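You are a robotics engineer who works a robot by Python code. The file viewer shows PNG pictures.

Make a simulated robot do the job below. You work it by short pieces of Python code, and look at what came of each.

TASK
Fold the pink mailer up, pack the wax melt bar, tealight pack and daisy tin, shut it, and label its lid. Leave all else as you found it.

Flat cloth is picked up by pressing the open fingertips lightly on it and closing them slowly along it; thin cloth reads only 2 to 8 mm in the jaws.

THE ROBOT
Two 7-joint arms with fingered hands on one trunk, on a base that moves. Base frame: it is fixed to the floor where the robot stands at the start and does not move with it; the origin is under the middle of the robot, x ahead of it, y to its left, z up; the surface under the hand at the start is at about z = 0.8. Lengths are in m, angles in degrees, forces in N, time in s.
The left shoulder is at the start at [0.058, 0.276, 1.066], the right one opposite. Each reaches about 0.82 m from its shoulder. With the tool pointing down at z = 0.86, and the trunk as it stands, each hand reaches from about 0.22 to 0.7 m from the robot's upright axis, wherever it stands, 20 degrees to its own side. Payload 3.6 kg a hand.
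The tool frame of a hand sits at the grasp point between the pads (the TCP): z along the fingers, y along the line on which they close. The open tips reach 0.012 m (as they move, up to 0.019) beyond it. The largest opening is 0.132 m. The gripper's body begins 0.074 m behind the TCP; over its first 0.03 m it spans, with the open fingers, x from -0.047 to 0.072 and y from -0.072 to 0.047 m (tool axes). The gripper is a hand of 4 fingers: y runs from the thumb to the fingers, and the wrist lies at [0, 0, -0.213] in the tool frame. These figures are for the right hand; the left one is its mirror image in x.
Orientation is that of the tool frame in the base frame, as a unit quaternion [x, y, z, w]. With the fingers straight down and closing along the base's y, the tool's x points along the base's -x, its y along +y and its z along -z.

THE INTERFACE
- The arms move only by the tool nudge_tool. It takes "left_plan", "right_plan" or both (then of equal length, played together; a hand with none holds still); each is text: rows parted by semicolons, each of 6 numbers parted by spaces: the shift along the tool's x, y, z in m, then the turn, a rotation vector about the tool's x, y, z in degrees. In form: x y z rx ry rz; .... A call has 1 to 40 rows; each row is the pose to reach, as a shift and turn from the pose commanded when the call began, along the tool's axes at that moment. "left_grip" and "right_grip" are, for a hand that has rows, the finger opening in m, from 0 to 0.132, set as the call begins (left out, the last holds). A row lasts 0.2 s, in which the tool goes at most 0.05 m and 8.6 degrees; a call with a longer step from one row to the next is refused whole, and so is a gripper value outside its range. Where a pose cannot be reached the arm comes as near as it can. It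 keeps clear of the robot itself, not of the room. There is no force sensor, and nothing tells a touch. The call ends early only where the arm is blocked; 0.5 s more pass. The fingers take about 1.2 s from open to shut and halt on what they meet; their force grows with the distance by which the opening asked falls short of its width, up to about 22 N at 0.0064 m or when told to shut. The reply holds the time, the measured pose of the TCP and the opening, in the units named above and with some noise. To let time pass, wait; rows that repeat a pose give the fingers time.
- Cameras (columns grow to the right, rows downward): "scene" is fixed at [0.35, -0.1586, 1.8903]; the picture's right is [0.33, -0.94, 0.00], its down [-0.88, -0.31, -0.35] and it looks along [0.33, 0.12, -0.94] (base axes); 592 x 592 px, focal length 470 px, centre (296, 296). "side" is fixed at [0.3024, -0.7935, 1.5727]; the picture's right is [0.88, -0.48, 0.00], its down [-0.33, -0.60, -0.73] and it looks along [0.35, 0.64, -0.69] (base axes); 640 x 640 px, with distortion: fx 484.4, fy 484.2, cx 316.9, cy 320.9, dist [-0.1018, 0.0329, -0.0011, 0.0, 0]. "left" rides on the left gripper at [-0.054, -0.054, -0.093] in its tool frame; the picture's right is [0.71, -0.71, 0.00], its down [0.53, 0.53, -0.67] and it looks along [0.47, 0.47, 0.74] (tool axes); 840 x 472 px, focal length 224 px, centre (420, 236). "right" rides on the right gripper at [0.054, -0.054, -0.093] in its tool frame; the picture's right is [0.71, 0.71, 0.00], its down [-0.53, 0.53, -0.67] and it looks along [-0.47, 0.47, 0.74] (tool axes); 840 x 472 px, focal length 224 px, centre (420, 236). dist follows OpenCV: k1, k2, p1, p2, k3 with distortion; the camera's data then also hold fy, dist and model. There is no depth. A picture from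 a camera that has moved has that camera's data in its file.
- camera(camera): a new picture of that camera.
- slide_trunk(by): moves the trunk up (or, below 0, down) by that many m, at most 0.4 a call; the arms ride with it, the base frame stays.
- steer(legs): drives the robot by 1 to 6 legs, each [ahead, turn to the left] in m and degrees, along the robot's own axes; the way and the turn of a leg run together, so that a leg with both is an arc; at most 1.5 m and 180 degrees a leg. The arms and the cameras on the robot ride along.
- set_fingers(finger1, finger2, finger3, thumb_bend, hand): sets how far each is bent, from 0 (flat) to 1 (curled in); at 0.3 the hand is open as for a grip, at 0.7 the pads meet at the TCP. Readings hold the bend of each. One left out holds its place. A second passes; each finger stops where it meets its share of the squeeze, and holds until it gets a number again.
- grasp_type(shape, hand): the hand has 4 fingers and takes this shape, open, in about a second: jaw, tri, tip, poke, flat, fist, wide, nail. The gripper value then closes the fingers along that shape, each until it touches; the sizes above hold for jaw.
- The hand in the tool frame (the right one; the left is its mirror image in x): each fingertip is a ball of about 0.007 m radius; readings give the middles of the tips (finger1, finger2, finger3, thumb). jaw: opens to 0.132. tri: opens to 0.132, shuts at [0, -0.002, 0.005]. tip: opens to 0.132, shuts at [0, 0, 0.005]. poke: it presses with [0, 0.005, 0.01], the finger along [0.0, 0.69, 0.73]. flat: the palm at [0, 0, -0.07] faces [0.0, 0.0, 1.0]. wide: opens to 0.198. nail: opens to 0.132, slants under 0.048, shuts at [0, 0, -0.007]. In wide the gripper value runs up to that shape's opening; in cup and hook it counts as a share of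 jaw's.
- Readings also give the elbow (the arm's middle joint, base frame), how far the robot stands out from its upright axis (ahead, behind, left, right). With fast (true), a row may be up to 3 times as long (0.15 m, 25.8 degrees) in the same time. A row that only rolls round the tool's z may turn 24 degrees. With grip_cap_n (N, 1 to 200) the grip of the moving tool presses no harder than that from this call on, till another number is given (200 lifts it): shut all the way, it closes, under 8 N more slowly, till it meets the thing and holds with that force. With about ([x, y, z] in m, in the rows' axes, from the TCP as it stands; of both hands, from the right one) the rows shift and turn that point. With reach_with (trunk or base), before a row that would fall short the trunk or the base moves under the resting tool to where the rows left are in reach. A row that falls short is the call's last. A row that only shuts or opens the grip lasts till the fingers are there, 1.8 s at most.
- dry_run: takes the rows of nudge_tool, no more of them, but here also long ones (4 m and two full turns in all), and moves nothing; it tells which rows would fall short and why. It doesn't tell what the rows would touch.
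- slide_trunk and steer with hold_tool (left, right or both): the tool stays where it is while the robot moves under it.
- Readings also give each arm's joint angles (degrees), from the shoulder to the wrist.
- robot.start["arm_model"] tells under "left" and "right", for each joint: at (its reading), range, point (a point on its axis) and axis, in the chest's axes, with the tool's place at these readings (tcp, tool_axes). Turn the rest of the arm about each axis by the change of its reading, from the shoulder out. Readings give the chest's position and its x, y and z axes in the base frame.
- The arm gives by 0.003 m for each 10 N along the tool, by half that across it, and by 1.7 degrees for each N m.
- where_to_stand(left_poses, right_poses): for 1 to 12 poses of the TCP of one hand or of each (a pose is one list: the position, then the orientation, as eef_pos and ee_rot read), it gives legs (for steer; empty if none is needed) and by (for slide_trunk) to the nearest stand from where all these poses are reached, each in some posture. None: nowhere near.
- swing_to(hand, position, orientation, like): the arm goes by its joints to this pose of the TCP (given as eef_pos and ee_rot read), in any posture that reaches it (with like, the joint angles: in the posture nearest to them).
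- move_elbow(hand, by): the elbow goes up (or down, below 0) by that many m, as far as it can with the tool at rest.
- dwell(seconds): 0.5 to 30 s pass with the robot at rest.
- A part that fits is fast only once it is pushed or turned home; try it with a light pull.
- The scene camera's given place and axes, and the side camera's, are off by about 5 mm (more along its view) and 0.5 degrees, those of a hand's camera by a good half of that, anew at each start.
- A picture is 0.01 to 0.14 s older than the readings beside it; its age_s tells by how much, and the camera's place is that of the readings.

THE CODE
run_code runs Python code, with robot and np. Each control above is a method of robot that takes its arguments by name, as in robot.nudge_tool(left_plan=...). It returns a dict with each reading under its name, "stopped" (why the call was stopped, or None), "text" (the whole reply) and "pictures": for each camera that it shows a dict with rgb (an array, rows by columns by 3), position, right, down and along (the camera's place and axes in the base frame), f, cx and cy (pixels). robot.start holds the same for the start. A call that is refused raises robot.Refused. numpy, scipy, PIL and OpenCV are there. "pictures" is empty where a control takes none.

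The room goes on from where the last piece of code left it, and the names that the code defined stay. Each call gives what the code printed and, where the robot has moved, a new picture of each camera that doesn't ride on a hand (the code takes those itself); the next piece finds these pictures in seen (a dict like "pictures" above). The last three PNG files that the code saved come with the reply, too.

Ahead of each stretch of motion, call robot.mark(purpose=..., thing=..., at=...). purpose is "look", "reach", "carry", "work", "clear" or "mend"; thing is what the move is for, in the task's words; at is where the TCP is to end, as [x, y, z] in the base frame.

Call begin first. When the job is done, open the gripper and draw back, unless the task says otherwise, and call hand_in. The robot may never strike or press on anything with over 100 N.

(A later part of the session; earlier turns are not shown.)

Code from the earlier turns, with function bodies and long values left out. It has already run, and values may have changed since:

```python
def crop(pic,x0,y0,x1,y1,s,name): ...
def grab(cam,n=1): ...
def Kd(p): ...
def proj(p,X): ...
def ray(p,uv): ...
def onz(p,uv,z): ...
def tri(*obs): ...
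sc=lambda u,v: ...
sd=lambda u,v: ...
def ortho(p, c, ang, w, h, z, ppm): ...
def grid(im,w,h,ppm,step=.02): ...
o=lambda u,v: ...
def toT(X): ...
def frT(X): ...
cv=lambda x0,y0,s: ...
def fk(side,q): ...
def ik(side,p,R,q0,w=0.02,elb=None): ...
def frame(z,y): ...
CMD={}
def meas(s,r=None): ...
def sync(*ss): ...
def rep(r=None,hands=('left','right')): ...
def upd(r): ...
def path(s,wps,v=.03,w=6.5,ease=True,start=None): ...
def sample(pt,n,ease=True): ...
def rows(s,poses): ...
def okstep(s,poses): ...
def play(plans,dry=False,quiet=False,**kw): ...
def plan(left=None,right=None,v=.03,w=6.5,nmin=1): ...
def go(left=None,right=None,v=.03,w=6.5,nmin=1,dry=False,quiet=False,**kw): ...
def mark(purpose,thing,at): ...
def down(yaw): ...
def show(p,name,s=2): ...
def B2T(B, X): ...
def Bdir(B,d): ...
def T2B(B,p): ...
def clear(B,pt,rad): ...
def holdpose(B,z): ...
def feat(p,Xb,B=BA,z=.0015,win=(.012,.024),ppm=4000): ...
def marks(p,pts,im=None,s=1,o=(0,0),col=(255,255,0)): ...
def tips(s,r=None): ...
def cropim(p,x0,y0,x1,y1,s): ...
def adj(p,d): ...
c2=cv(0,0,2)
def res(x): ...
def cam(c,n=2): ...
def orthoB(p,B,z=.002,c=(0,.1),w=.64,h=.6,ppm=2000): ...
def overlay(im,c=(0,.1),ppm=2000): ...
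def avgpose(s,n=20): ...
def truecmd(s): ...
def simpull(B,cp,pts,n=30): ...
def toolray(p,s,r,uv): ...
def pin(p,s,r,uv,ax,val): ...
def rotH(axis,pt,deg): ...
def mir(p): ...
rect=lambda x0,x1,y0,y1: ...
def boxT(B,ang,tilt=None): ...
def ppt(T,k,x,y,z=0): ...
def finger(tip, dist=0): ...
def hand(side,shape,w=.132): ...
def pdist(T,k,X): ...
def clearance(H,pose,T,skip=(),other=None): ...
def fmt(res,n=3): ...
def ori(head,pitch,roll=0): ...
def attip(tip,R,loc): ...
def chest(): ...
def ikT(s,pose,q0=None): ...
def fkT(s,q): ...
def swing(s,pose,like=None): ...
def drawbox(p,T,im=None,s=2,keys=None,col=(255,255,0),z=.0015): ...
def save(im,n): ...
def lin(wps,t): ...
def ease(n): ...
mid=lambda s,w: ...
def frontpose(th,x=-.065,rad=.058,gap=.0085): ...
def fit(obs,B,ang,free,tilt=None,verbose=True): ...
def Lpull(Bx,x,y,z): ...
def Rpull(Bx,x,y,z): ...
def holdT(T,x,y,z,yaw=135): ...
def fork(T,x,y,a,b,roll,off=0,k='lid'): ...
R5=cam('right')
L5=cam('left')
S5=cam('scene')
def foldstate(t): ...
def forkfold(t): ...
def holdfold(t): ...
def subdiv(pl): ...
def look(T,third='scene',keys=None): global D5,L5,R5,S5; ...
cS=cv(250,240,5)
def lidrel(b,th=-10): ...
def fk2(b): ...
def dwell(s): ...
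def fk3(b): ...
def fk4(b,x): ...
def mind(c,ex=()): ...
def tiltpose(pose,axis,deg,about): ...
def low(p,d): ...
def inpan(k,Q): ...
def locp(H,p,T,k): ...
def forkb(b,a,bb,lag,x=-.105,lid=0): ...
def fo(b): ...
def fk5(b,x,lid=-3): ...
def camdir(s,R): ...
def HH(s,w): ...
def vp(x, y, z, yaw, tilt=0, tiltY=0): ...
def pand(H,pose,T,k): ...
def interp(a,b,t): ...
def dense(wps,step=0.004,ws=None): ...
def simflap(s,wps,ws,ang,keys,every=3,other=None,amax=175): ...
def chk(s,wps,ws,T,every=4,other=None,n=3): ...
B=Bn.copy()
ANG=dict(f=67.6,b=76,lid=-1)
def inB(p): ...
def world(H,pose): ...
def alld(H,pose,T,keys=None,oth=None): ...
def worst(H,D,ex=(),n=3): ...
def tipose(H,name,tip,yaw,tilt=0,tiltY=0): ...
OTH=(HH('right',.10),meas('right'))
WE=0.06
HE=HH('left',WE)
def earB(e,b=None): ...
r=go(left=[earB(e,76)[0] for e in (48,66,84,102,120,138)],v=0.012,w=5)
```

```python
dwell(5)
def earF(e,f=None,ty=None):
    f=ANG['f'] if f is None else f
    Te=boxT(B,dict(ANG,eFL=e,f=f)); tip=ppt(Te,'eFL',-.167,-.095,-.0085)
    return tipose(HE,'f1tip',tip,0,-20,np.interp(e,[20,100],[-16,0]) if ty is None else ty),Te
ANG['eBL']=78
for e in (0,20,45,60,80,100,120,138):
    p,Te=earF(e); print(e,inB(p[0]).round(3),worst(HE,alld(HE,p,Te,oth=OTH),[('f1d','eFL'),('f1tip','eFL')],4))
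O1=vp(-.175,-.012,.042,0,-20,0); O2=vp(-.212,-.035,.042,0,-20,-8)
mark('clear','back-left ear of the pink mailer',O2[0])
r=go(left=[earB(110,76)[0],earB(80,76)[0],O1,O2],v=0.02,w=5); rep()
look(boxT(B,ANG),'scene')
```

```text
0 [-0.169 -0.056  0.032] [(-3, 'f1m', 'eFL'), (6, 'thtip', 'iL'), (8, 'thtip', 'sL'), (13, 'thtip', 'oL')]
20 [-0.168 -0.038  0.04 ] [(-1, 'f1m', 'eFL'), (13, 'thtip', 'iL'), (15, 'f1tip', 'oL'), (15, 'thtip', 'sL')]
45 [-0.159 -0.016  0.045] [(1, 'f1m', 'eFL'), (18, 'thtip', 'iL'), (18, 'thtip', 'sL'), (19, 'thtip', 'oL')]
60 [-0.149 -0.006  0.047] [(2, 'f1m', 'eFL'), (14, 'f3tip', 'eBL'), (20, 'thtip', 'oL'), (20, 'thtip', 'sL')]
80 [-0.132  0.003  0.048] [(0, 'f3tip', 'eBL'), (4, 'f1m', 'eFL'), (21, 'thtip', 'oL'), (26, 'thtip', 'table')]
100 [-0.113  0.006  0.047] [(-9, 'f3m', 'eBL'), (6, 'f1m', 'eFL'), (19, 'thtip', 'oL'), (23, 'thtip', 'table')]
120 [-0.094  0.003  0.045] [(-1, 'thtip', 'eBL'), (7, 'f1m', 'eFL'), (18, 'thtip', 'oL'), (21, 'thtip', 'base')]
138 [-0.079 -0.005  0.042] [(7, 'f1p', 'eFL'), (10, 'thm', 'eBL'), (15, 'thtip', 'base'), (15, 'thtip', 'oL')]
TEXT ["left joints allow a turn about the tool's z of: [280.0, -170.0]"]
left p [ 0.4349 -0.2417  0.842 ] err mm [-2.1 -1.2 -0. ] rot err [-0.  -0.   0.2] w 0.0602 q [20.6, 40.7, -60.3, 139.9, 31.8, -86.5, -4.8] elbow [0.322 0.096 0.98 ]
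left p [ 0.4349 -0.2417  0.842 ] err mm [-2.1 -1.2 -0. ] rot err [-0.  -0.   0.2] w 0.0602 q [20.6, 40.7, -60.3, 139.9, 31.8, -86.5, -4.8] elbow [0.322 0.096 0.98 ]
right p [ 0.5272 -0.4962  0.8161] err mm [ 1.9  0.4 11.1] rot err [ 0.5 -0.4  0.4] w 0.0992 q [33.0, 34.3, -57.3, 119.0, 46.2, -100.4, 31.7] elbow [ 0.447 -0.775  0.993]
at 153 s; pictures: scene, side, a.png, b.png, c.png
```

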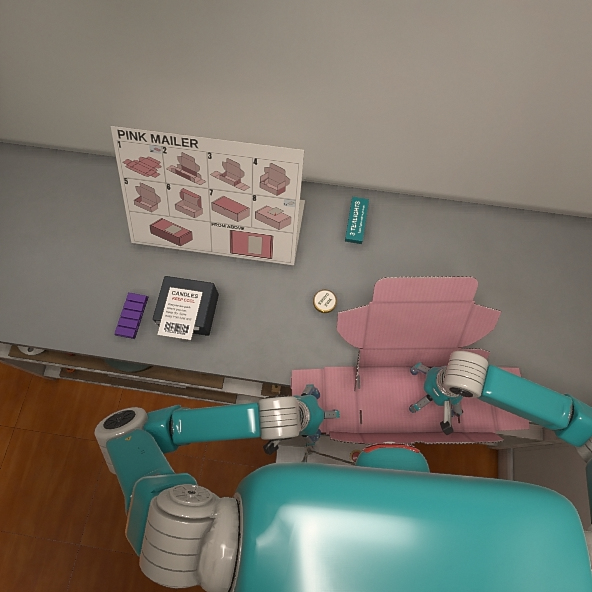

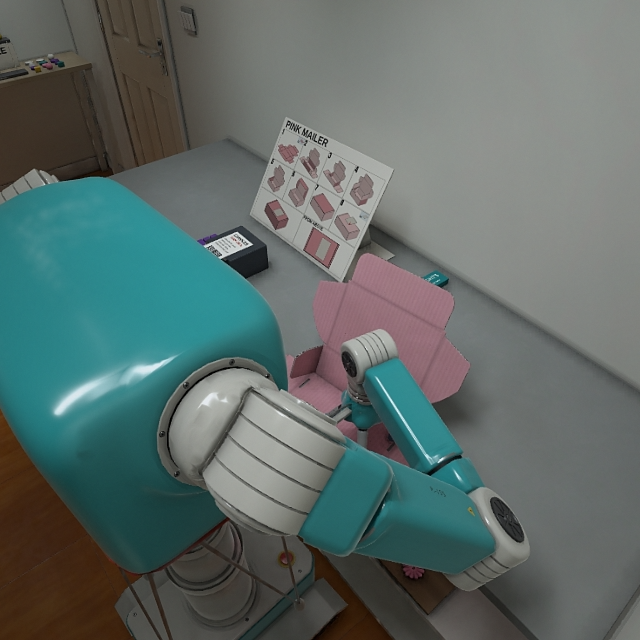

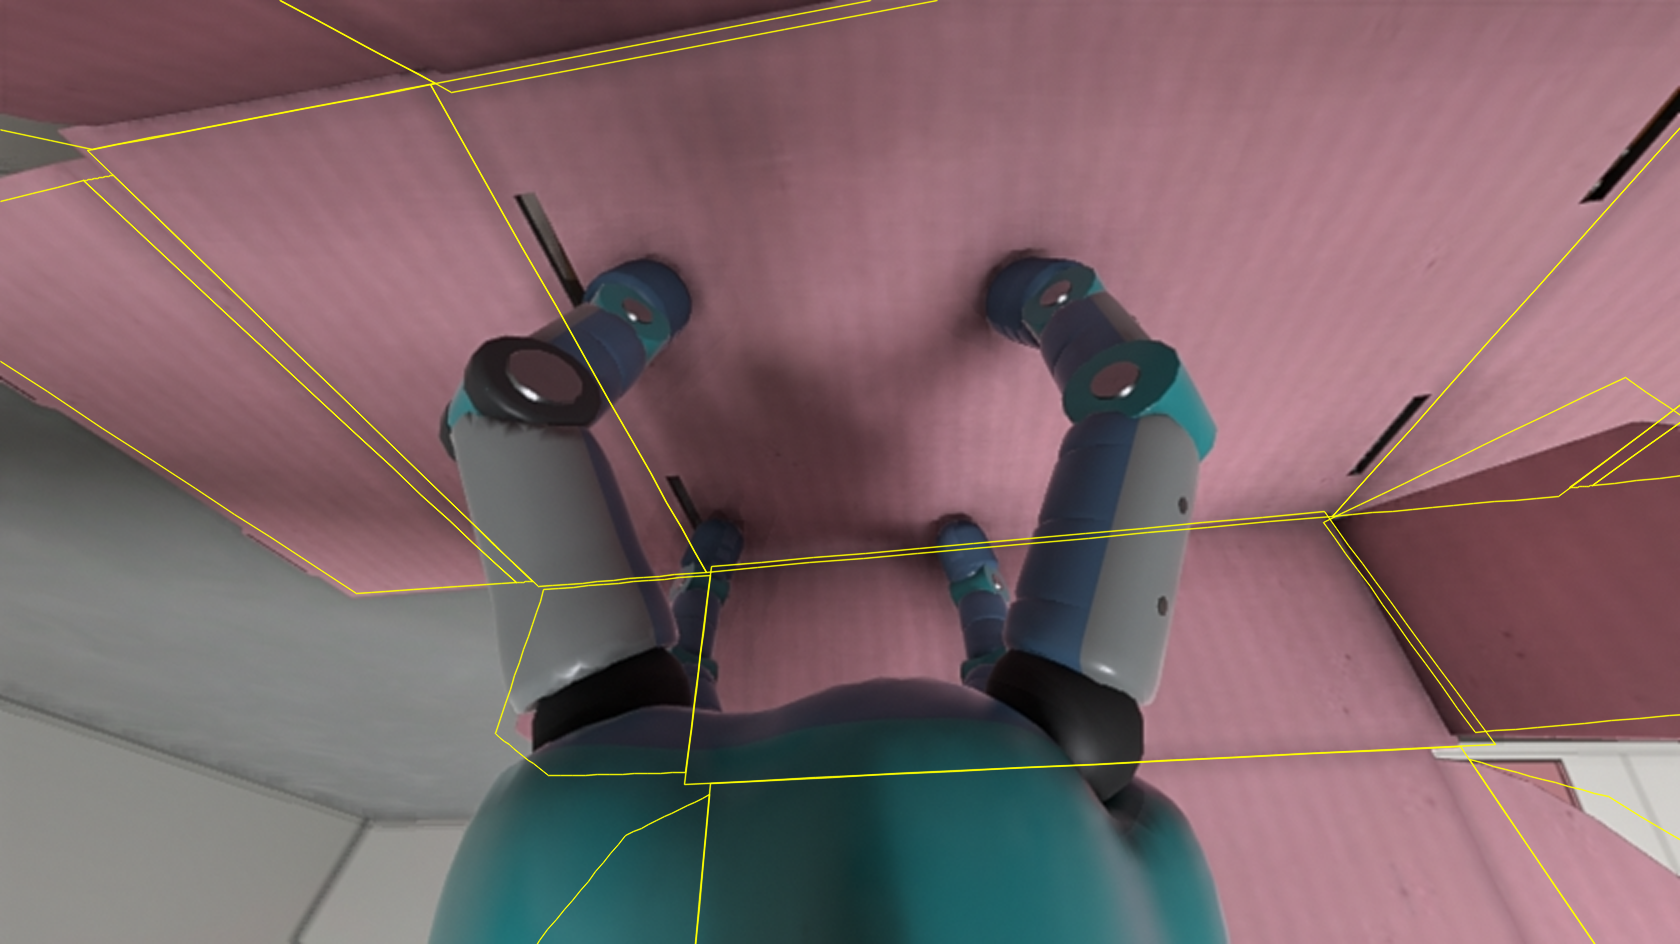

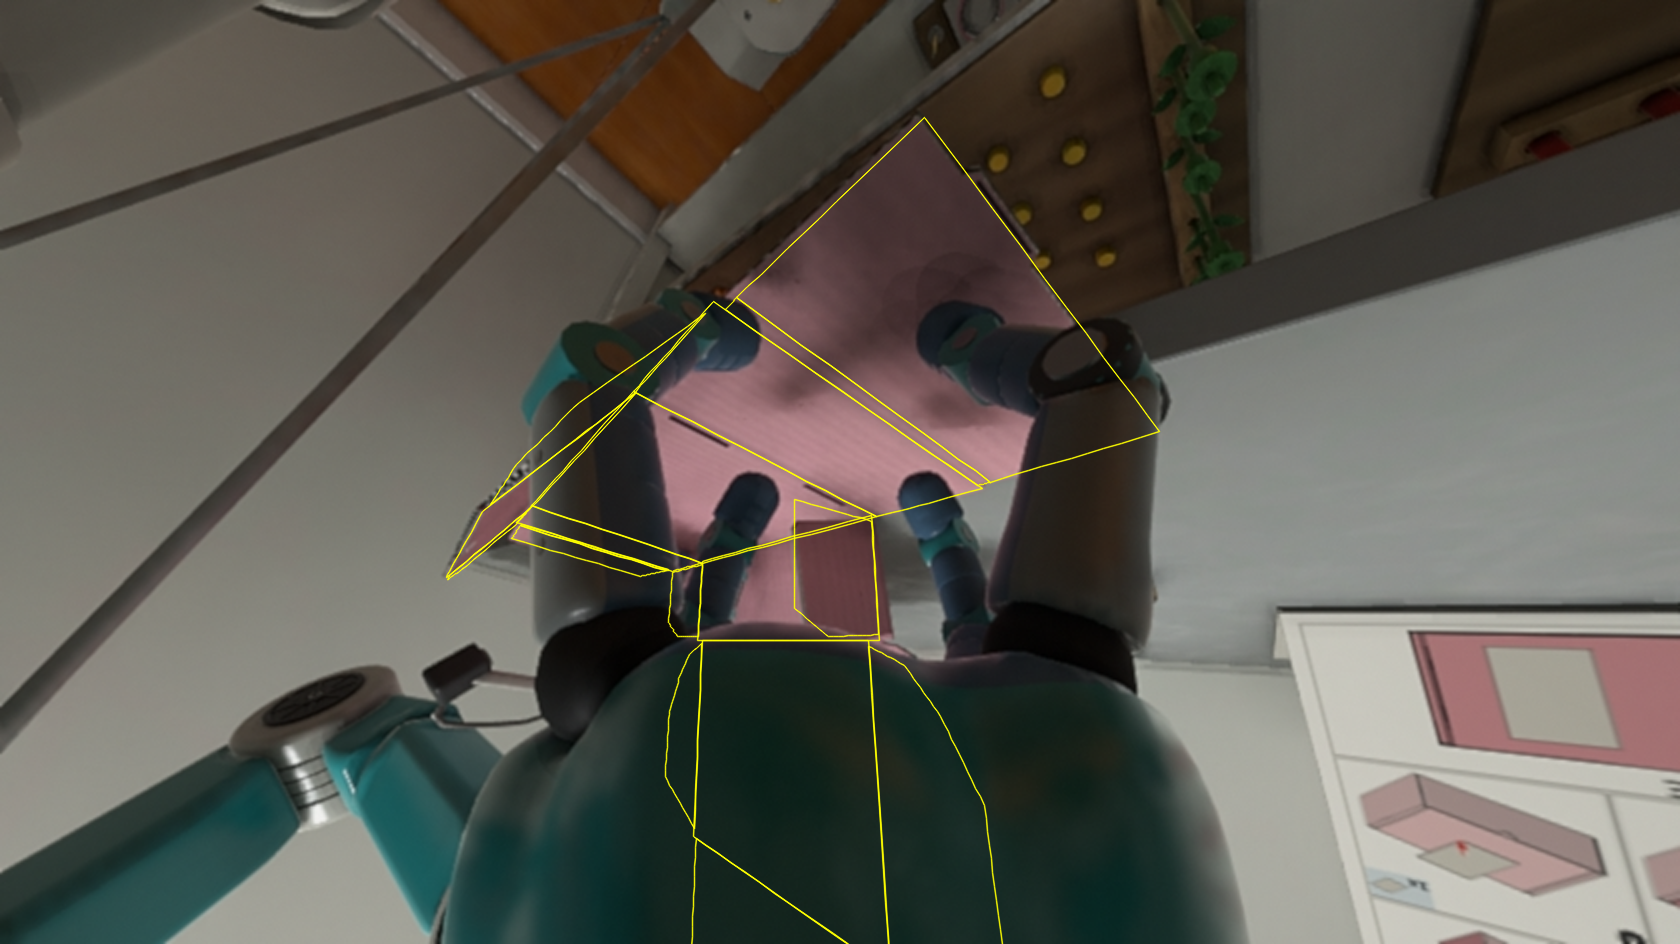

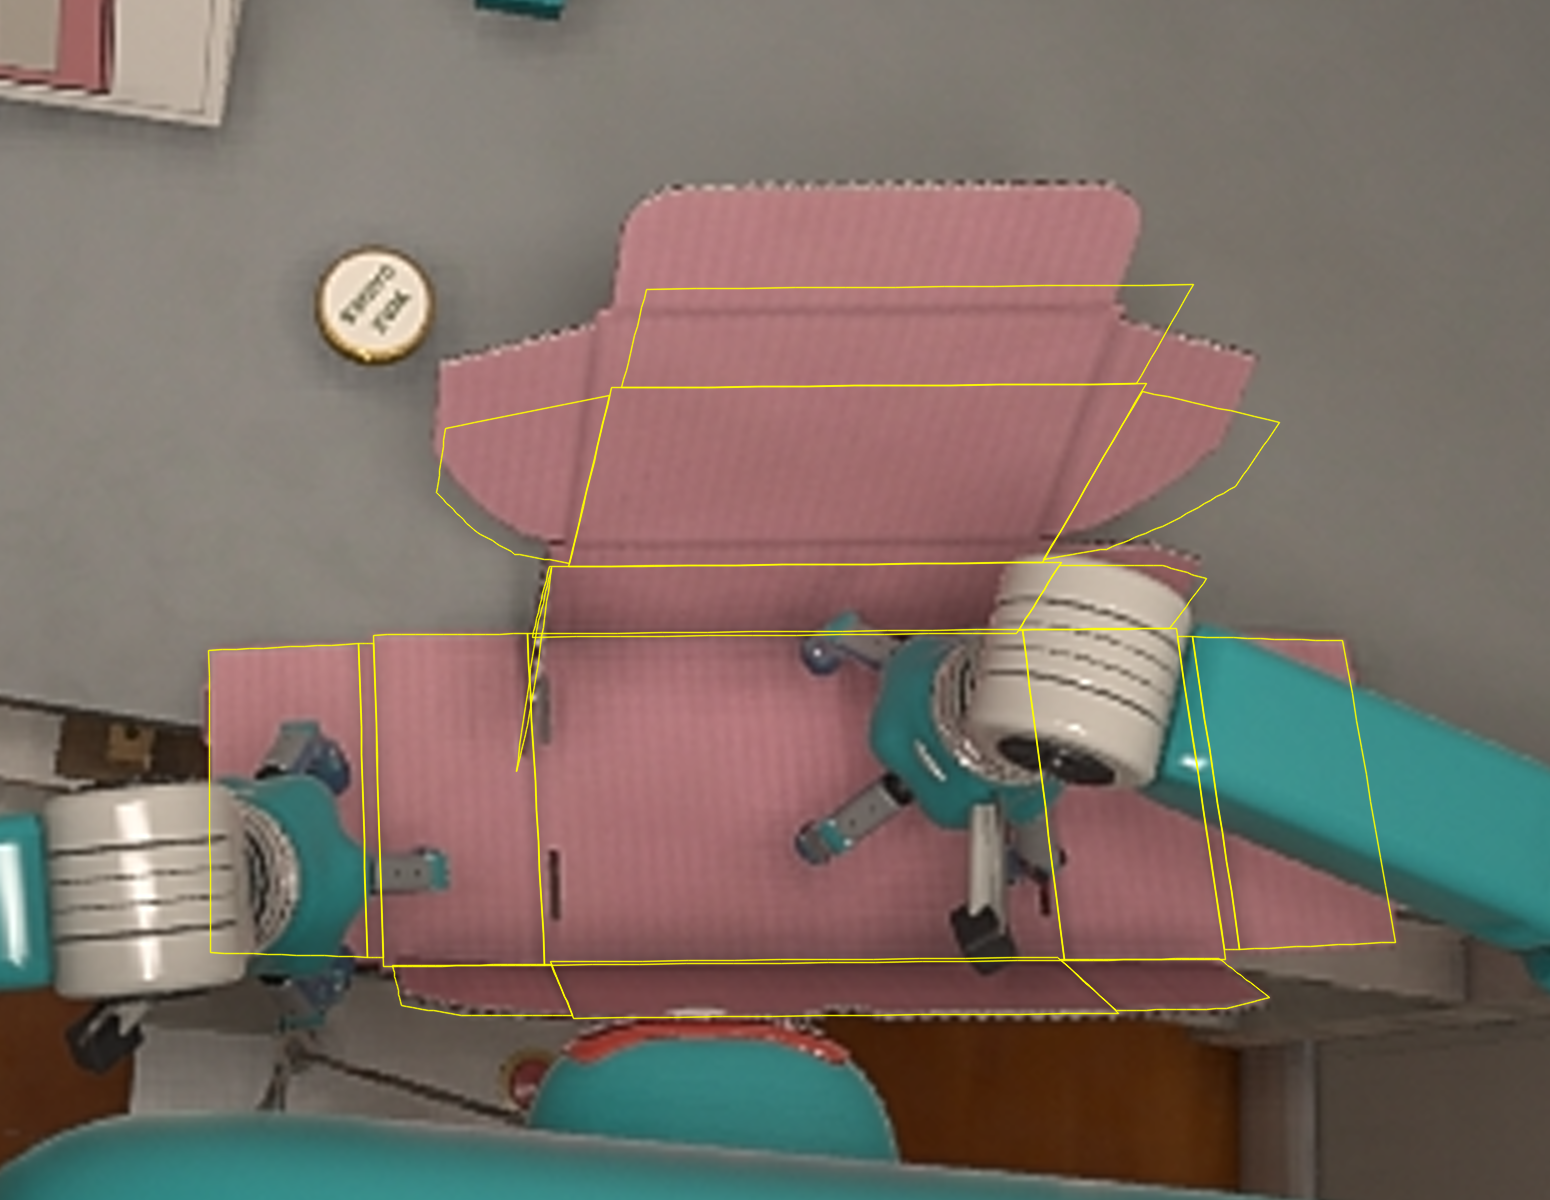

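```python
L10,R10,S10=L5,R5,S5
obs=[(S10,'wL',(-0.166488,0.260633),cS(441,364)),(S10,'wR',(0.166488,0.260633),cS(1255,357)),(S10,'b',[(-0.1,0.144686),(0.1,0.144686)],cS(800,541)),
     (R10,'eBL',(-0.182344,0.077298),c2(1640,421)),(L10,'eBL',(-0.182344,0.077298),c2(795,522)),(R10,'b',(-0.1124785,0.144686),c2(1458,742))]
_,An=fit(obs,B,dict(ANG),['b','lid','eBL']); ANG.update(An); print(ANG)
def earF(e,rad=None,yaw=None,tl=None):
    Te=boxT(B,dict(ANG,eFL=e)); rad=np.interp(e,[20,70],[.055,.046]) if rad is None else rad
    tip=ppt(Te,'eFL',-.1125-rad,-.094,-.0085)
    return tipose(HE,'f1tip',tip,np.interp(e,[65,120],[0,28]),np.interp(e,[50,120],[-20,-28]),np.interp(e,[10,90],[-16,0])),Te
O3=vp(-.212,-.062,.036,0,-20,-16)
F0=earF(-5)[0]
ws=[O2,O3,F0]+[earF(e)[0] for e in (15,35,55,75,95,115,134)]
_=simflap('left',ws,[WE]*len(ws),dict(ANG,eFL=0),['eFL','eBL'],every=5)
print(worst(HE,alld(HE,earF(134)[0],earF(134)[1],oth=OTH),[('f1','eFL')],5))
q=None
for p in ws:
    q,e,el=ikT('left',p,q); print(q.round(0),round(e,4),el.round(3))
```

```text
{'b': np.float64(67.0), 'lid': np.float64(-2.1), 'eBL': np.float64(79.9)} res [-0.5 -0.1  0.3  0.   0.1  1.1 -0.7 -0.4 -0.4 -1.3  1. ]
{'f': 67.6, 'b': np.float64(67.04409909819599), 'lid': np.float64(-2.127389367481383), 'eBL': np.float64(79.92339969481561)}
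0.10 w0.060 eFL    0 f1tip d 22 (-210,-101,13) | eBL   80 f2tip d 66 (-244,74,-39)  ||  thtip/iL:14 f1tip/sL:26
0.60 w0.060 eFL    0 f1tip d 20 (-210,-101,-1) | eBL   80 f2tip d 75 (-256,66,-37)  ||  thtip/iL:12 f1tip/sL:25
1.00 w0.060 eFL    0 f2tip d 17 (-176,-109,27) | eBL   80 f2tip d 84 (-265,59,-35)  ||  thtip/iL:9 f1tip/sL:29
1.07 w0.060 eFL    0 f2tip d 17 (-173,-109,27) | eBL   80 f2tip d 82 (-264,59,-33)  ||  thtip/iL:9 f1tip/sL:27
1.40 w0.060 eFL    0 f1tip d  8 (-193,-98,-12) | eBL   80 f3tip d 69 (-230,70,-59)  ||  thtip/iL:7 f1tip/oL:20
1.73 w0.060 eFL    0 f1m d  2 (-184,-112,-10) | eBL   80 f3tip d 56 (-226,69,-45)  ||  thtip/iL:5 thtip/sL:15
2.00 w0.060 eFL    0 f1m d  2 (-172,-110,-10) | eBL   80 f3tip d 46 (-223,67,-34)  ||  thtip/iL:3 thtip/sL:6
2.14 w0.060 eFL    1 f1m d  0 (-172,-110,-8) | eBL   80 f3tip d 45 (-221,69,-34)  ||  thtip/iL:4 thtip/sL:6
2.86 w0.060 eFL   14 f1m d  0 (-173,-110,-8) | eBL   80 f3tip d 39 (-211,78,-37)  ||  thtip/iL:9 thtip/sL:11
3.00 w0.060 eFL   17 f1m d  1 (-173,-110,-9) | eBL   80 f3tip d 39 (-209,80,-38)  ||  thtip/iL:10 thtip/sL:12
3.57 w0.060 eFL   28 f1m d  1 (-171,-110,-9) | eBL   80 f3tip d 32 (-199,85,-35)  ||  thtip/iL:12 thtip/sL:12
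4.00 w0.060 eFL   36 f1m d  1 (-171,-110,-9) | eBL   80 f3tip d 27 (-193,88,-33)  ||  thtip/iL:14 thtip/sL:14
4.33 w0.060 eFL   42 f1tip d  0 (-163,-94,-7) | eBL   80 f3tip d 23 (-188,89,-29)  ||  thtip/sL:14 thtip/iL:14
5.00 w0.060 eFL   55 f1tip d  0 (-161,-94,-7) | eBL   80 f3tip d 15 (-179,92,-22)  ||  thtip/oL:15 thtip/sL:15
5.20 w0.060 eFL   59 f1tip d  0 (-160,-94,-7) | eBL   80 f3tip d 14 (-177,92,-21)  ||  thtip/oL:14 thtip/sL:15
6.00 w0.060 eFL   75 f1tip d  0 (-158,-94,-7) | eBL   80 f3tip d  8 (-170,90,-15)  ||  thtip/oL:12 thtip/sL:18
6.14 w0.060 eFL   78 f1tip d  0 (-158,-94,-7) | eBL   80 f3tip d  8 (-169,89,-15)  ||  thtip/oL:12 thtip/sL:19
6.86 w0.060 eFL   93 f1tip d  1 (-158,-94,-8) | eBL   80 f3tip d  5 (-165,85,-12)  ||  thtip/oL:9 thtip/sL:23
7.00 w0.060 eFL   96 f1tip d  1 (-158,-94,-8) | eBL   80 f3tip d  5 (-164,84,-12)  ||  thtip/oL:8 f3tip/table:22
7.57 w0.060 eFL  107 f1tip d  0 (-158,-94,-7) | eBL   80 f3tip d  1 (-165,79,-8)  ||  thtip/oL:6 f3tip/table:19
8.00 w0.060 eFL  116 f1tip d  1 (-158,-94,-8) | eBL   82 f3tip d  1 (-166,75,-8)  ||  thtip/oL:5 f3tip/table:16
8.40 w0.060 eFL  123 f1tip d  0 (-158,-94,-7) | eBL   85 f3tip d  0 (-167,73,-6)  ||  thtip/oL:3 f3tip/base:13
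9.00 w0.060 eFL  135 f1tip d  1 (-158,-94,-8) | eBL   90 f3d d  0 (-170,72,-5)  ||  thtip/oL:1 f3tip/base:9
[(-8, 'f3d', 'eBL'), (1, 'thtip', 'oL'), (9, 'f3tip', 'base'), (12, 'f3tip', 'table'), (30, 'f1p', 'f')]
[ 21.  41. -60. 139.  32. -86.  -5.] 0.0002 [0.32  0.099 0.98 ]
[ -7.  26. -49. 143.   9. -93. -31.] 0.1922 [0.179 0.029 0.919]
[ -3.  18. -54. 137.   4. -94. -30.] 0.0023 [ 0.198 -0.01   0.905]
[ -1.  17. -50. 136.   8. -97. -31.] 0.0015 [ 0.216 -0.013  0.905]
[   3.   14.  -46.  133.   15. -100.  -31.] 0.0022 [ 0.24  -0.027  0.903]
[   6.   11.  -43.  129.   19. -103.  -31.] 0.0017 [ 0.259 -0.043  0.903]
[   6.    8.  -39.  125.   23. -103.  -29.] 0.0012 [ 0.263 -0.06   0.901]
[   5.    3.  -35.  122.   24. -104.  -23.] 0.0009 [ 0.256 -0.082  0.899]
[   2.   -0.  -34.  121.   22. -102.  -17.] 0.0009 [ 0.24  -0.101  0.898]
[   0.   -2.  -35.  120.   20. -101.  -14.] 0.0007 [ 0.234 -0.111  0.898]
at 153 s; pictures: none, as the robot has not moved
```

```python
mark('reach','front-left ear of the pink mailer',F0[0])
r=robot.slide_trunk(by=0.07,hold_tool='both'); upd(r); print(r['stopped'],r.get('cut short')); rep()
print(r['chest position'],r['trunk travel left (down, up)'])
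for s in ('left','right'):
    try: t=truecmd(s); print(s,t[0].round(4),CMD[s][0].round(4))
    except Exception as e: print(e)
```

```text
None None
left p [ 0.4366 -0.2422  0.8413] err mm [-0.4 -1.7 -0.7] rot err [-0.  -0.   0.2] w 0.0602 q [15.7, 40.1, -64.7, 128.4, 25.5, -74.4, -9.6] elbow [0.296 0.094 1.039]
right p [ 0.5272 -0.4959  0.8159] err mm [ 1.8  0.7 10.9] rot err [ 0.4 -0.3  0.2] w 0.0993 q [29.2, 32.3, -62.4, 108.4, 39.9, -90.1, 27.4] elbow [ 0.429 -0.772  1.048]
[0.2729, -0.3258, 1.2793] [-0.556, 0.119]
left 0.4362 [ 0.437  -0.2405  0.842 ]
right 0.5259 [ 0.5254 -0.4966  0.805 ]
at 155 s; pictures: scene, side
```

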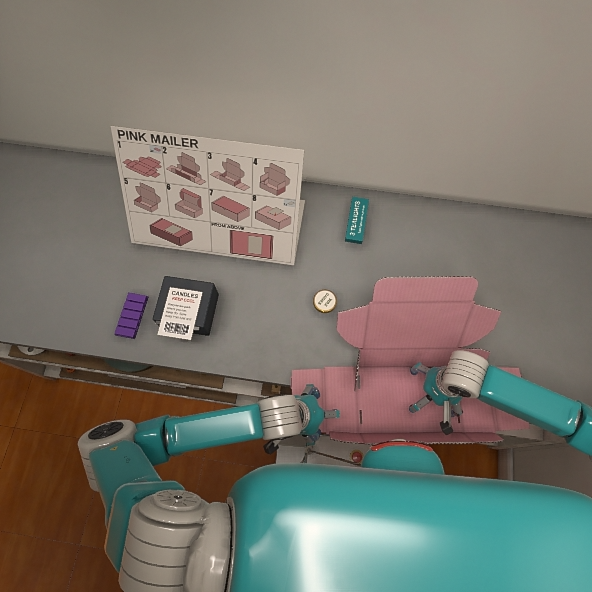

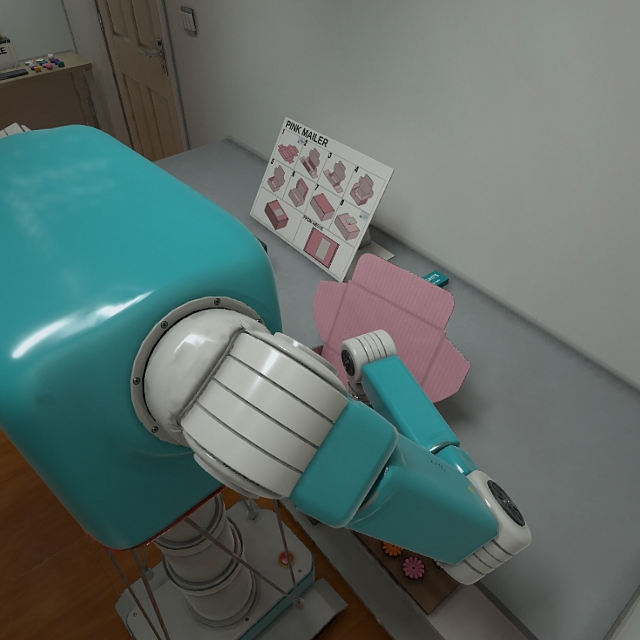

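```python
print(truecmd('left'),truecmd('right'),CMD['right'][0])
def earF(e):
    Te=boxT(B,dict(ANG,eFL=e)); rad=np.interp(e,[20,70],[.054,.047])
    tip=ppt(Te,'eFL',-.1125-rad,-np.interp(e,[0,130],[.099,.101]),-.0085)
    return tipose(HE,'f1tip',tip,np.interp(e,[65,120],[0,22]),np.interp(e,[50,120],[-20,-24]),np.interp(e,[10,90],[-12,0])),Te
O3=vp(-.213,-.066,.038,0,-20,-12)
F0=earF(-9)[0]
ws=[O2,O3,F0]+[earF(e)[0] for e in (15,35,55,75,95,115,134)]
_=simflap('left',ws,[WE]*len(ws),dict(ANG,eFL=0),['eFL','eBL'],every=7)
q=None
for p in ws:
    q,e,el=ikT('left',p,q); print(q.round(0),round(e,4),el.round(3))
```

```text
[ 0.4362 -0.2409  0.8417] [ 0.5259 -0.4967  0.804 ] [ 0.5254 -0.4966  0.805 ]
0.09 w0.060 eFL    0 f1tip d 22 (-210,-102,13) | eBL   80 f2tip d 66 (-244,74,-39)  ||  thtip/iL:14 f1tip/sL:26
0.73 w0.060 eFL    0 f1tip d 21 (-211,-105,-6) | eBL   80 f2tip d 81 (-262,64,-37)  ||  thtip/iL:12 f1tip/sL:31
1.00 w0.060 eFL    0 f2tip d 14 (-177,-112,24) | eBL   80 f2tip d 88 (-269,59,-36)  ||  thtip/iL:11 f3tip/sL:35
1.25 w0.060 eFL    0 f2tip d 14 (-165,-111,24) | eBL   80 f3tip d 77 (-235,69,-65)  ||  thtip/iL:9 f1tip/oL:29
1.69 w0.060 eFL    0 f1m d  4 (-185,-117,-12) | eBL   80 f3tip d 59 (-229,66,-45)  ||  thtip/iL:6 thtip/sL:17
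2.00 w0.060 eFL    0 f1m d  4 (-170,-115,-12) | eBL   80 f3tip d 47 (-225,64,-31)  ||  thtip/iL:4 thtip/sL:5
2.25 w0.060 eFL    2 f1m d  1 (-171,-115,-9) | eBL   80 f3tip d 44 (-221,68,-33)  ||  thtip/iL:6 thtip/sL:7
3.00 w0.060 eFL   18 f1m d  1 (-172,-115,-9) | eBL   80 f3tip d 38 (-210,80,-36)  ||  thtip/iL:12 thtip/sL:14
3.14 w0.060 eFL   20 f1m d  0 (-172,-115,-8) | eBL   80 f3tip d 36 (-207,81,-36)  ||  thtip/iL:13 thtip/sL:14
4.00 w0.060 eFL   36 f1m d  0 (-171,-115,-8) | eBL   80 f3tip d 27 (-195,89,-32)  ||  thtip/iL:17 thtip/sL:17
4.17 w0.060 eFL   39 f1m d  0 (-170,-115,-8) | eBL   80 f3tip d 25 (-193,90,-30)  ||  thtip/iL:17 thtip/sL:17
5.00 w0.060 eFL   55 f1tip d  0 (-162,-100,-7) | eBL   80 f3tip d 15 (-182,95,-22)  ||  thtip/oL:20 thtip/sL:20
5.40 w0.060 eFL   63 f1tip d  0 (-160,-100,-7) | eBL   80 f3tip d 11 (-178,95,-18)  ||  thtip/oL:19 thtip/sL:21
6.00 w0.060 eFL   76 f1tip d  1 (-159,-100,-8) | eBL   80 f3tip d  6 (-173,95,-13)  ||  thtip/oL:19 thtip/sL:24
6.67 w0.060 eFL   89 f1tip d  0 (-159,-100,-7) | eBL   80 f3tip d  3 (-169,93,-10)  ||  thtip/oL:18 thtip/sL:28
7.00 w0.060 eFL   96 f1tip d  1 (-159,-100,-8) | eBL   80 f3tip d  1 (-168,92,-8)  ||  thtip/oL:17 thtip/sL:30
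8.00 w0.060 eFL  116 f1tip d  1 (-159,-101,-8) | eBL   88 f3tip d  1 (-168,86,-8)  ||  thtip/oL:15 f3tip/base:25
9.00 w0.060 eFL  135 f1tip d  1 (-159,-101,-8) | eBL  100 f3tip d  1 (-172,80,-8)  ||  thtip/oL:12 thtip/base:17
[ 16.  40. -65. 128.  26. -74. -10.] 0.0002 [0.293 0.097 1.04 ]
[ 10.  40. -69. 132.  14. -74.  -8.] 0.0033 [0.263 0.096 1.031]
[ 13.  31. -70. 126.  12. -78.  -7.] 0.002 [0.28  0.052 1.008]
[ 15.  31. -68. 125.  17. -78.  -8.] 0.0014 [0.295 0.055 1.014]
[ 18.  30. -65. 123.  24. -79. -10.] 0.0018 [0.314 0.049 1.017]
[ 21.  28. -63. 119.  30. -80. -11.] 0.0016 [0.33  0.038 1.018]
[ 21.  26. -60. 116.  34. -80.  -9.] 0.0011 [0.335 0.027 1.015]
[ 20.  23. -57. 113.  36. -80.  -4.] 0.0008 [0.332 0.013 1.009]
[ 18.  20. -56. 112.  34. -80.   2.] 0.0011 [ 0.322 -0.001  1.   ]
[ 18.  18. -57. 110.  32. -80.   4.] 0.0007 [ 0.319 -0.013  0.996]
at 155 s; pictures: scene, side
```

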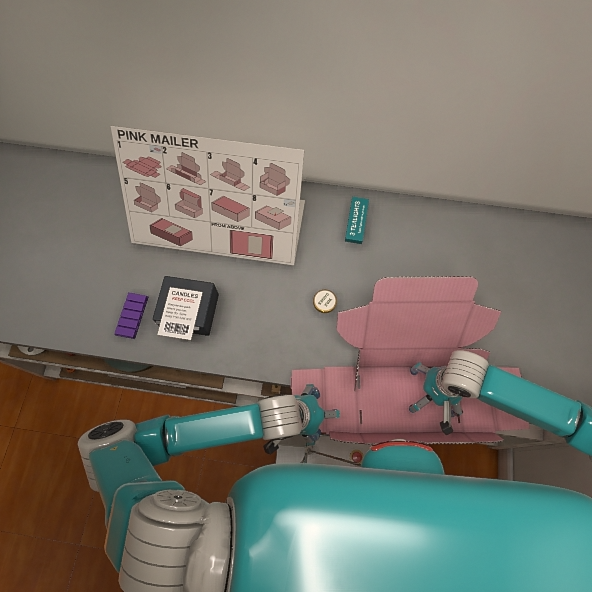

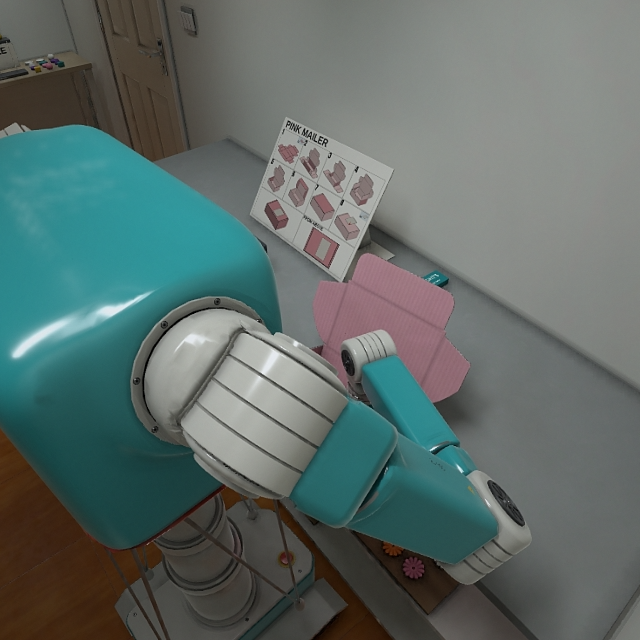

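```python
dB=lambda x,y,z: boxT(B,{})['base'][:3,:3]@np.array([x,y,z])
sh=lambda p,x=0,y=0,z=0:(p[0]+dB(x,y,z),p[1])
O3=vp(-.213,-.070,.039,0,-20,-12)
F0b=sh(F0,-.004,-.004,.005)
mark('work','front-left ear of the pink mailer',earF(134)[0][0])
r=go(left=[O3,F0b,earF(15)[0],earF(35)[0]],v=0.012,w=5); rep()
look(earF(35)[1],'scene')
```

```text
TEXT ["left joints allow a turn about the tool's z of: [280.0, -140.0]"]
left p [ 0.454  -0.2898  0.8454] err mm [ 0.7 -0.8  1.6] rot err [ 0.2 -0.2  0.1] w 0.0608 q [18.5, 29.7, -65.0, 122.9, 23.8, -79.8, -9.3] elbow [0.318 0.048 1.02 ]
left p [ 0.454  -0.2898  0.8454] err mm [ 0.7 -0.8  1.6] rot err [ 0.2 -0.2  0.1] w 0.0608 q [18.5, 29.7, -65.0, 122.9, 23.8, -79.8, -9.3] elbow [0.318 0.048 1.02 ]
right p [ 0.5273 -0.4961  0.8162] err mm [ 2.   0.5 11.2] rot err [ 0.4 -0.3  0.2] w 0.0998 q [29.2, 32.4, -62.4, 108.5, 39.9, -90.1, 27.3] elbow [ 0.428 -0.769  1.053]
at 157 s; pictures: scene, side, a.png, b.png, c.png
```

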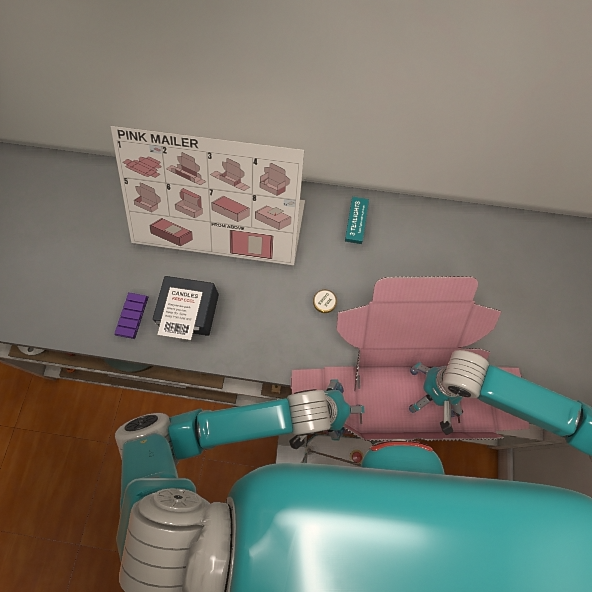

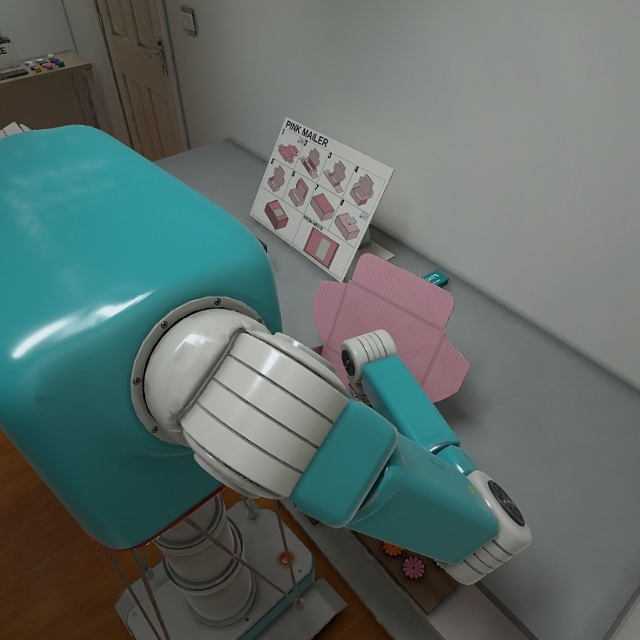

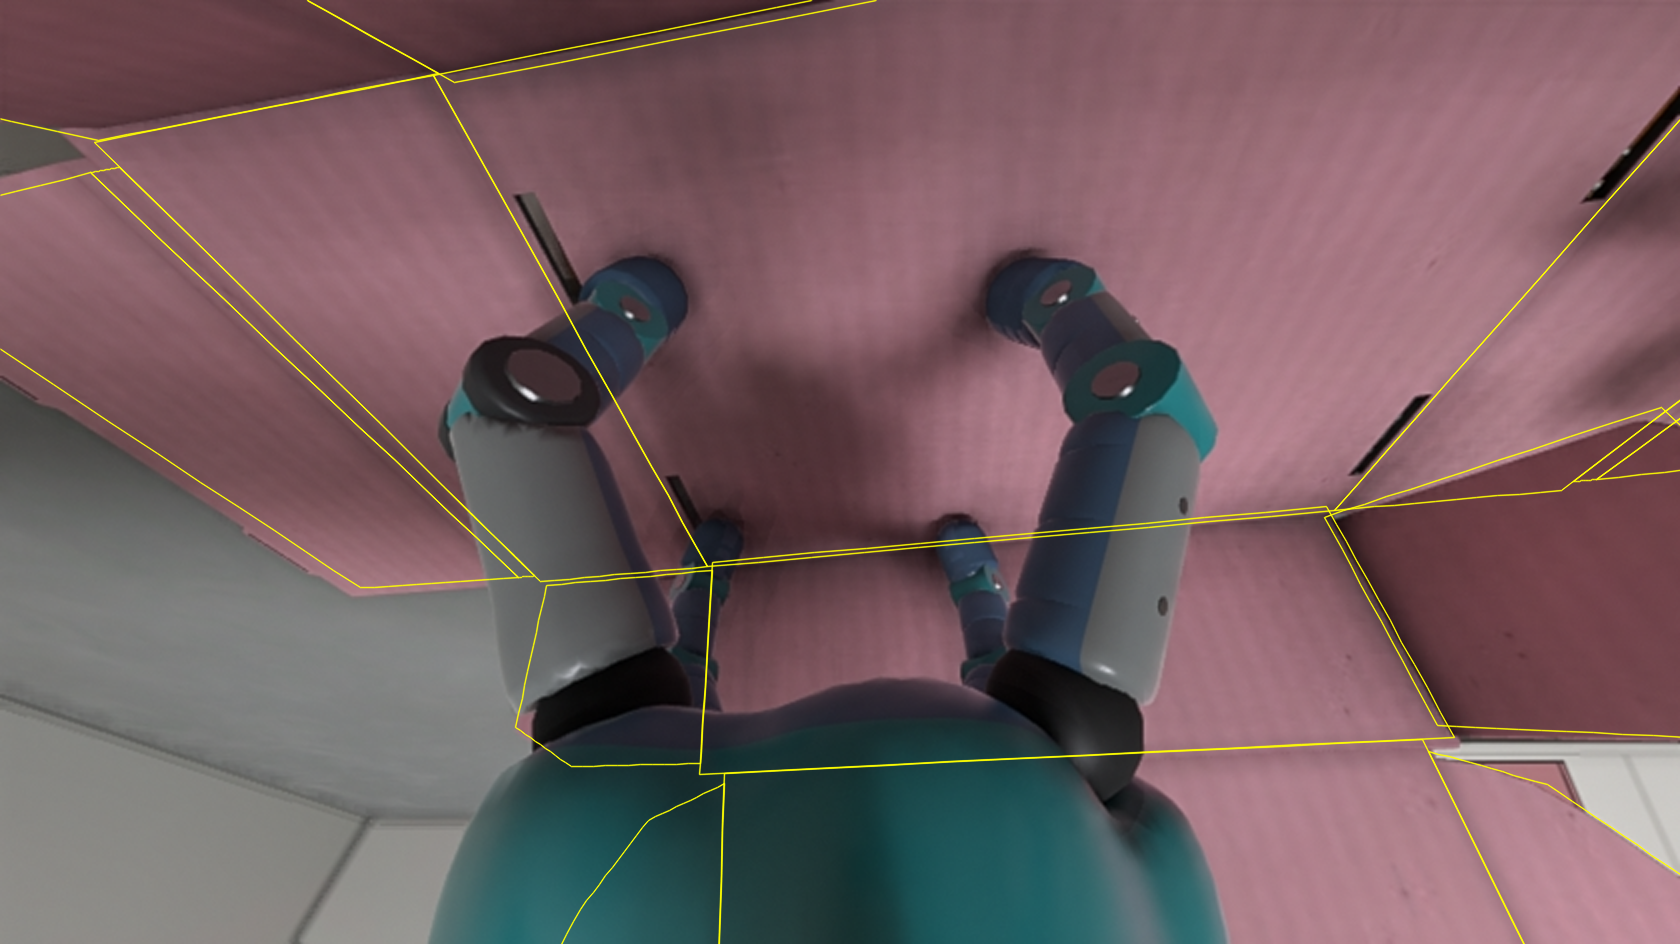

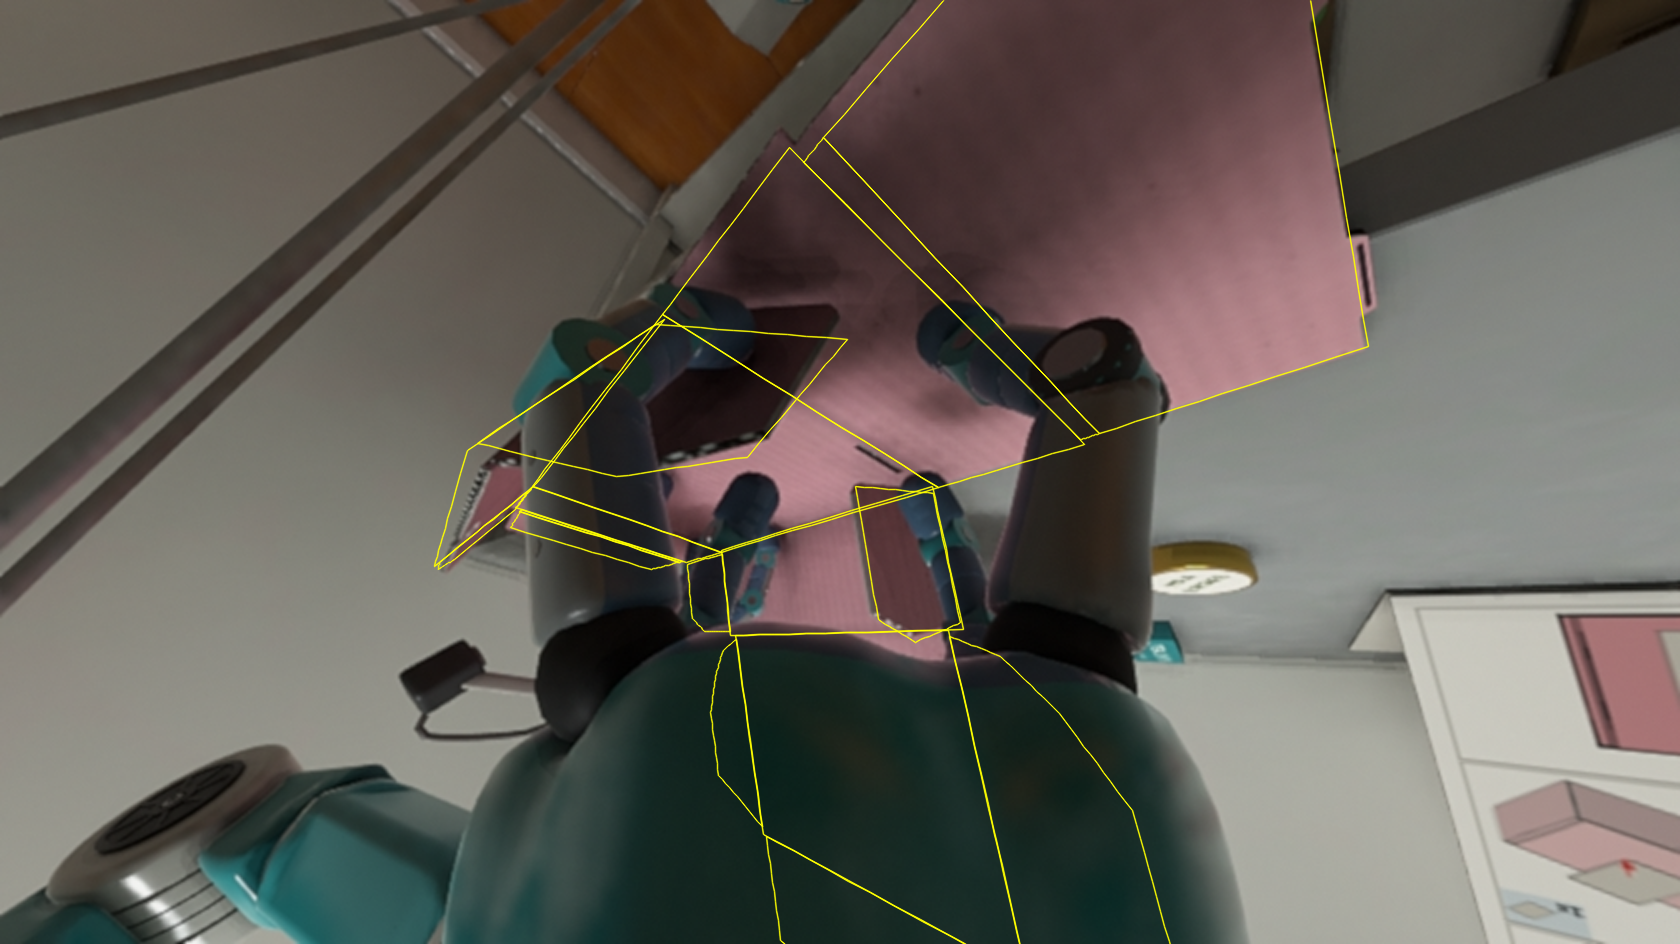

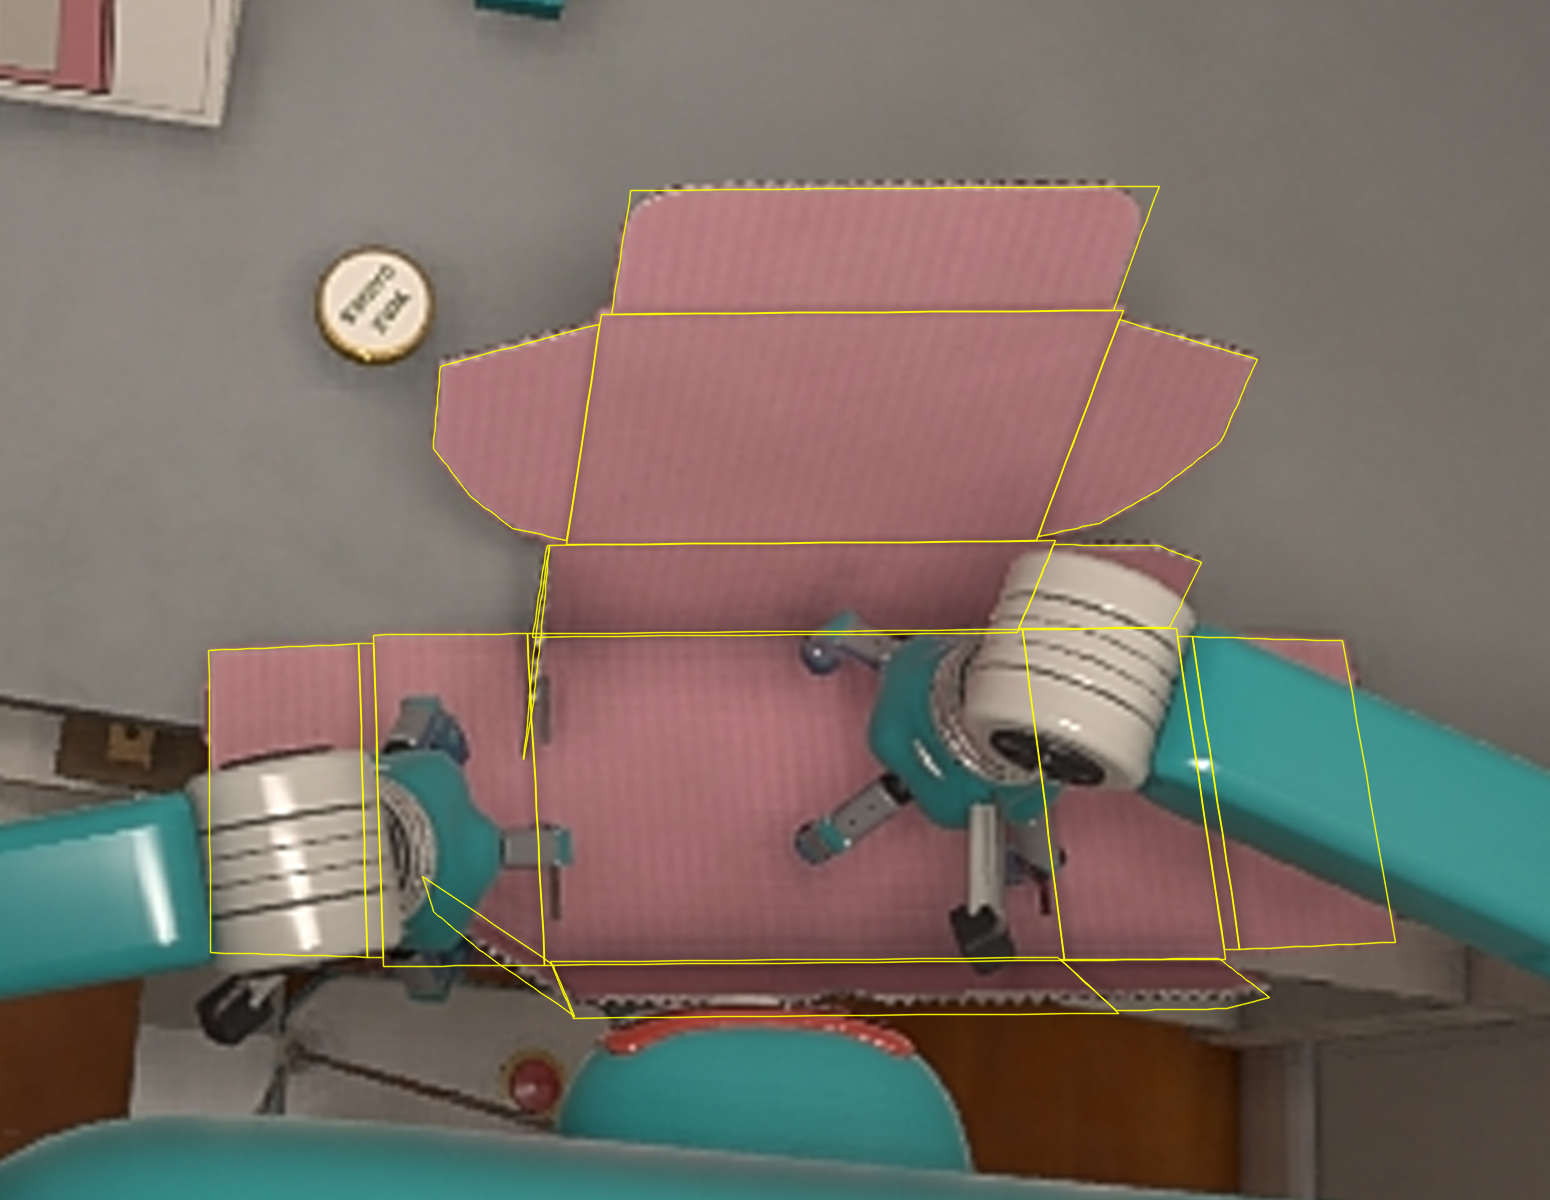

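```python
ANG['f']=72
r=go(left=[earF(e)[0] for e in (55,75,95,115,133)],v=0.012,w=5); rep()
look(boxT(B,dict(ANG,eFL=133,f=70,eBL=95)),'scene')
```

```text
TEXT ["left joints allow a turn about the tool's z of: [310.0, -110.0]"]
left p [ 0.4781 -0.3467  0.8397] err mm [-1.4 -1.   1.1] rot err [0.1 0.1 0.1] w 0.06 q [18.2, 17.8, -56.7, 110.1, 32.4, -80.3, 4.1] elbow [ 0.324 -0.017  0.996]
left p [ 0.4781 -0.3467  0.8397] err mm [-1.4 -1.   1.1] rot err [0.1 0.1 0.1] w 0.06 q [18.2, 17.8, -56.7, 110.1, 32.4, -80.3, 4.1] elbow [ 0.324 -0.017  0.996]
right p [ 0.5274 -0.4961  0.816 ] err mm [ 2.1  0.4 11. ] rot err [ 0.4 -0.3  0.2] w 0.0992 q [29.2, 32.4, -62.4, 108.4, 39.9, -90.1, 27.4] elbow [ 0.428 -0.769  1.053]
at 160 s; pictures: scene, side, a.png, b.png, c.png
```

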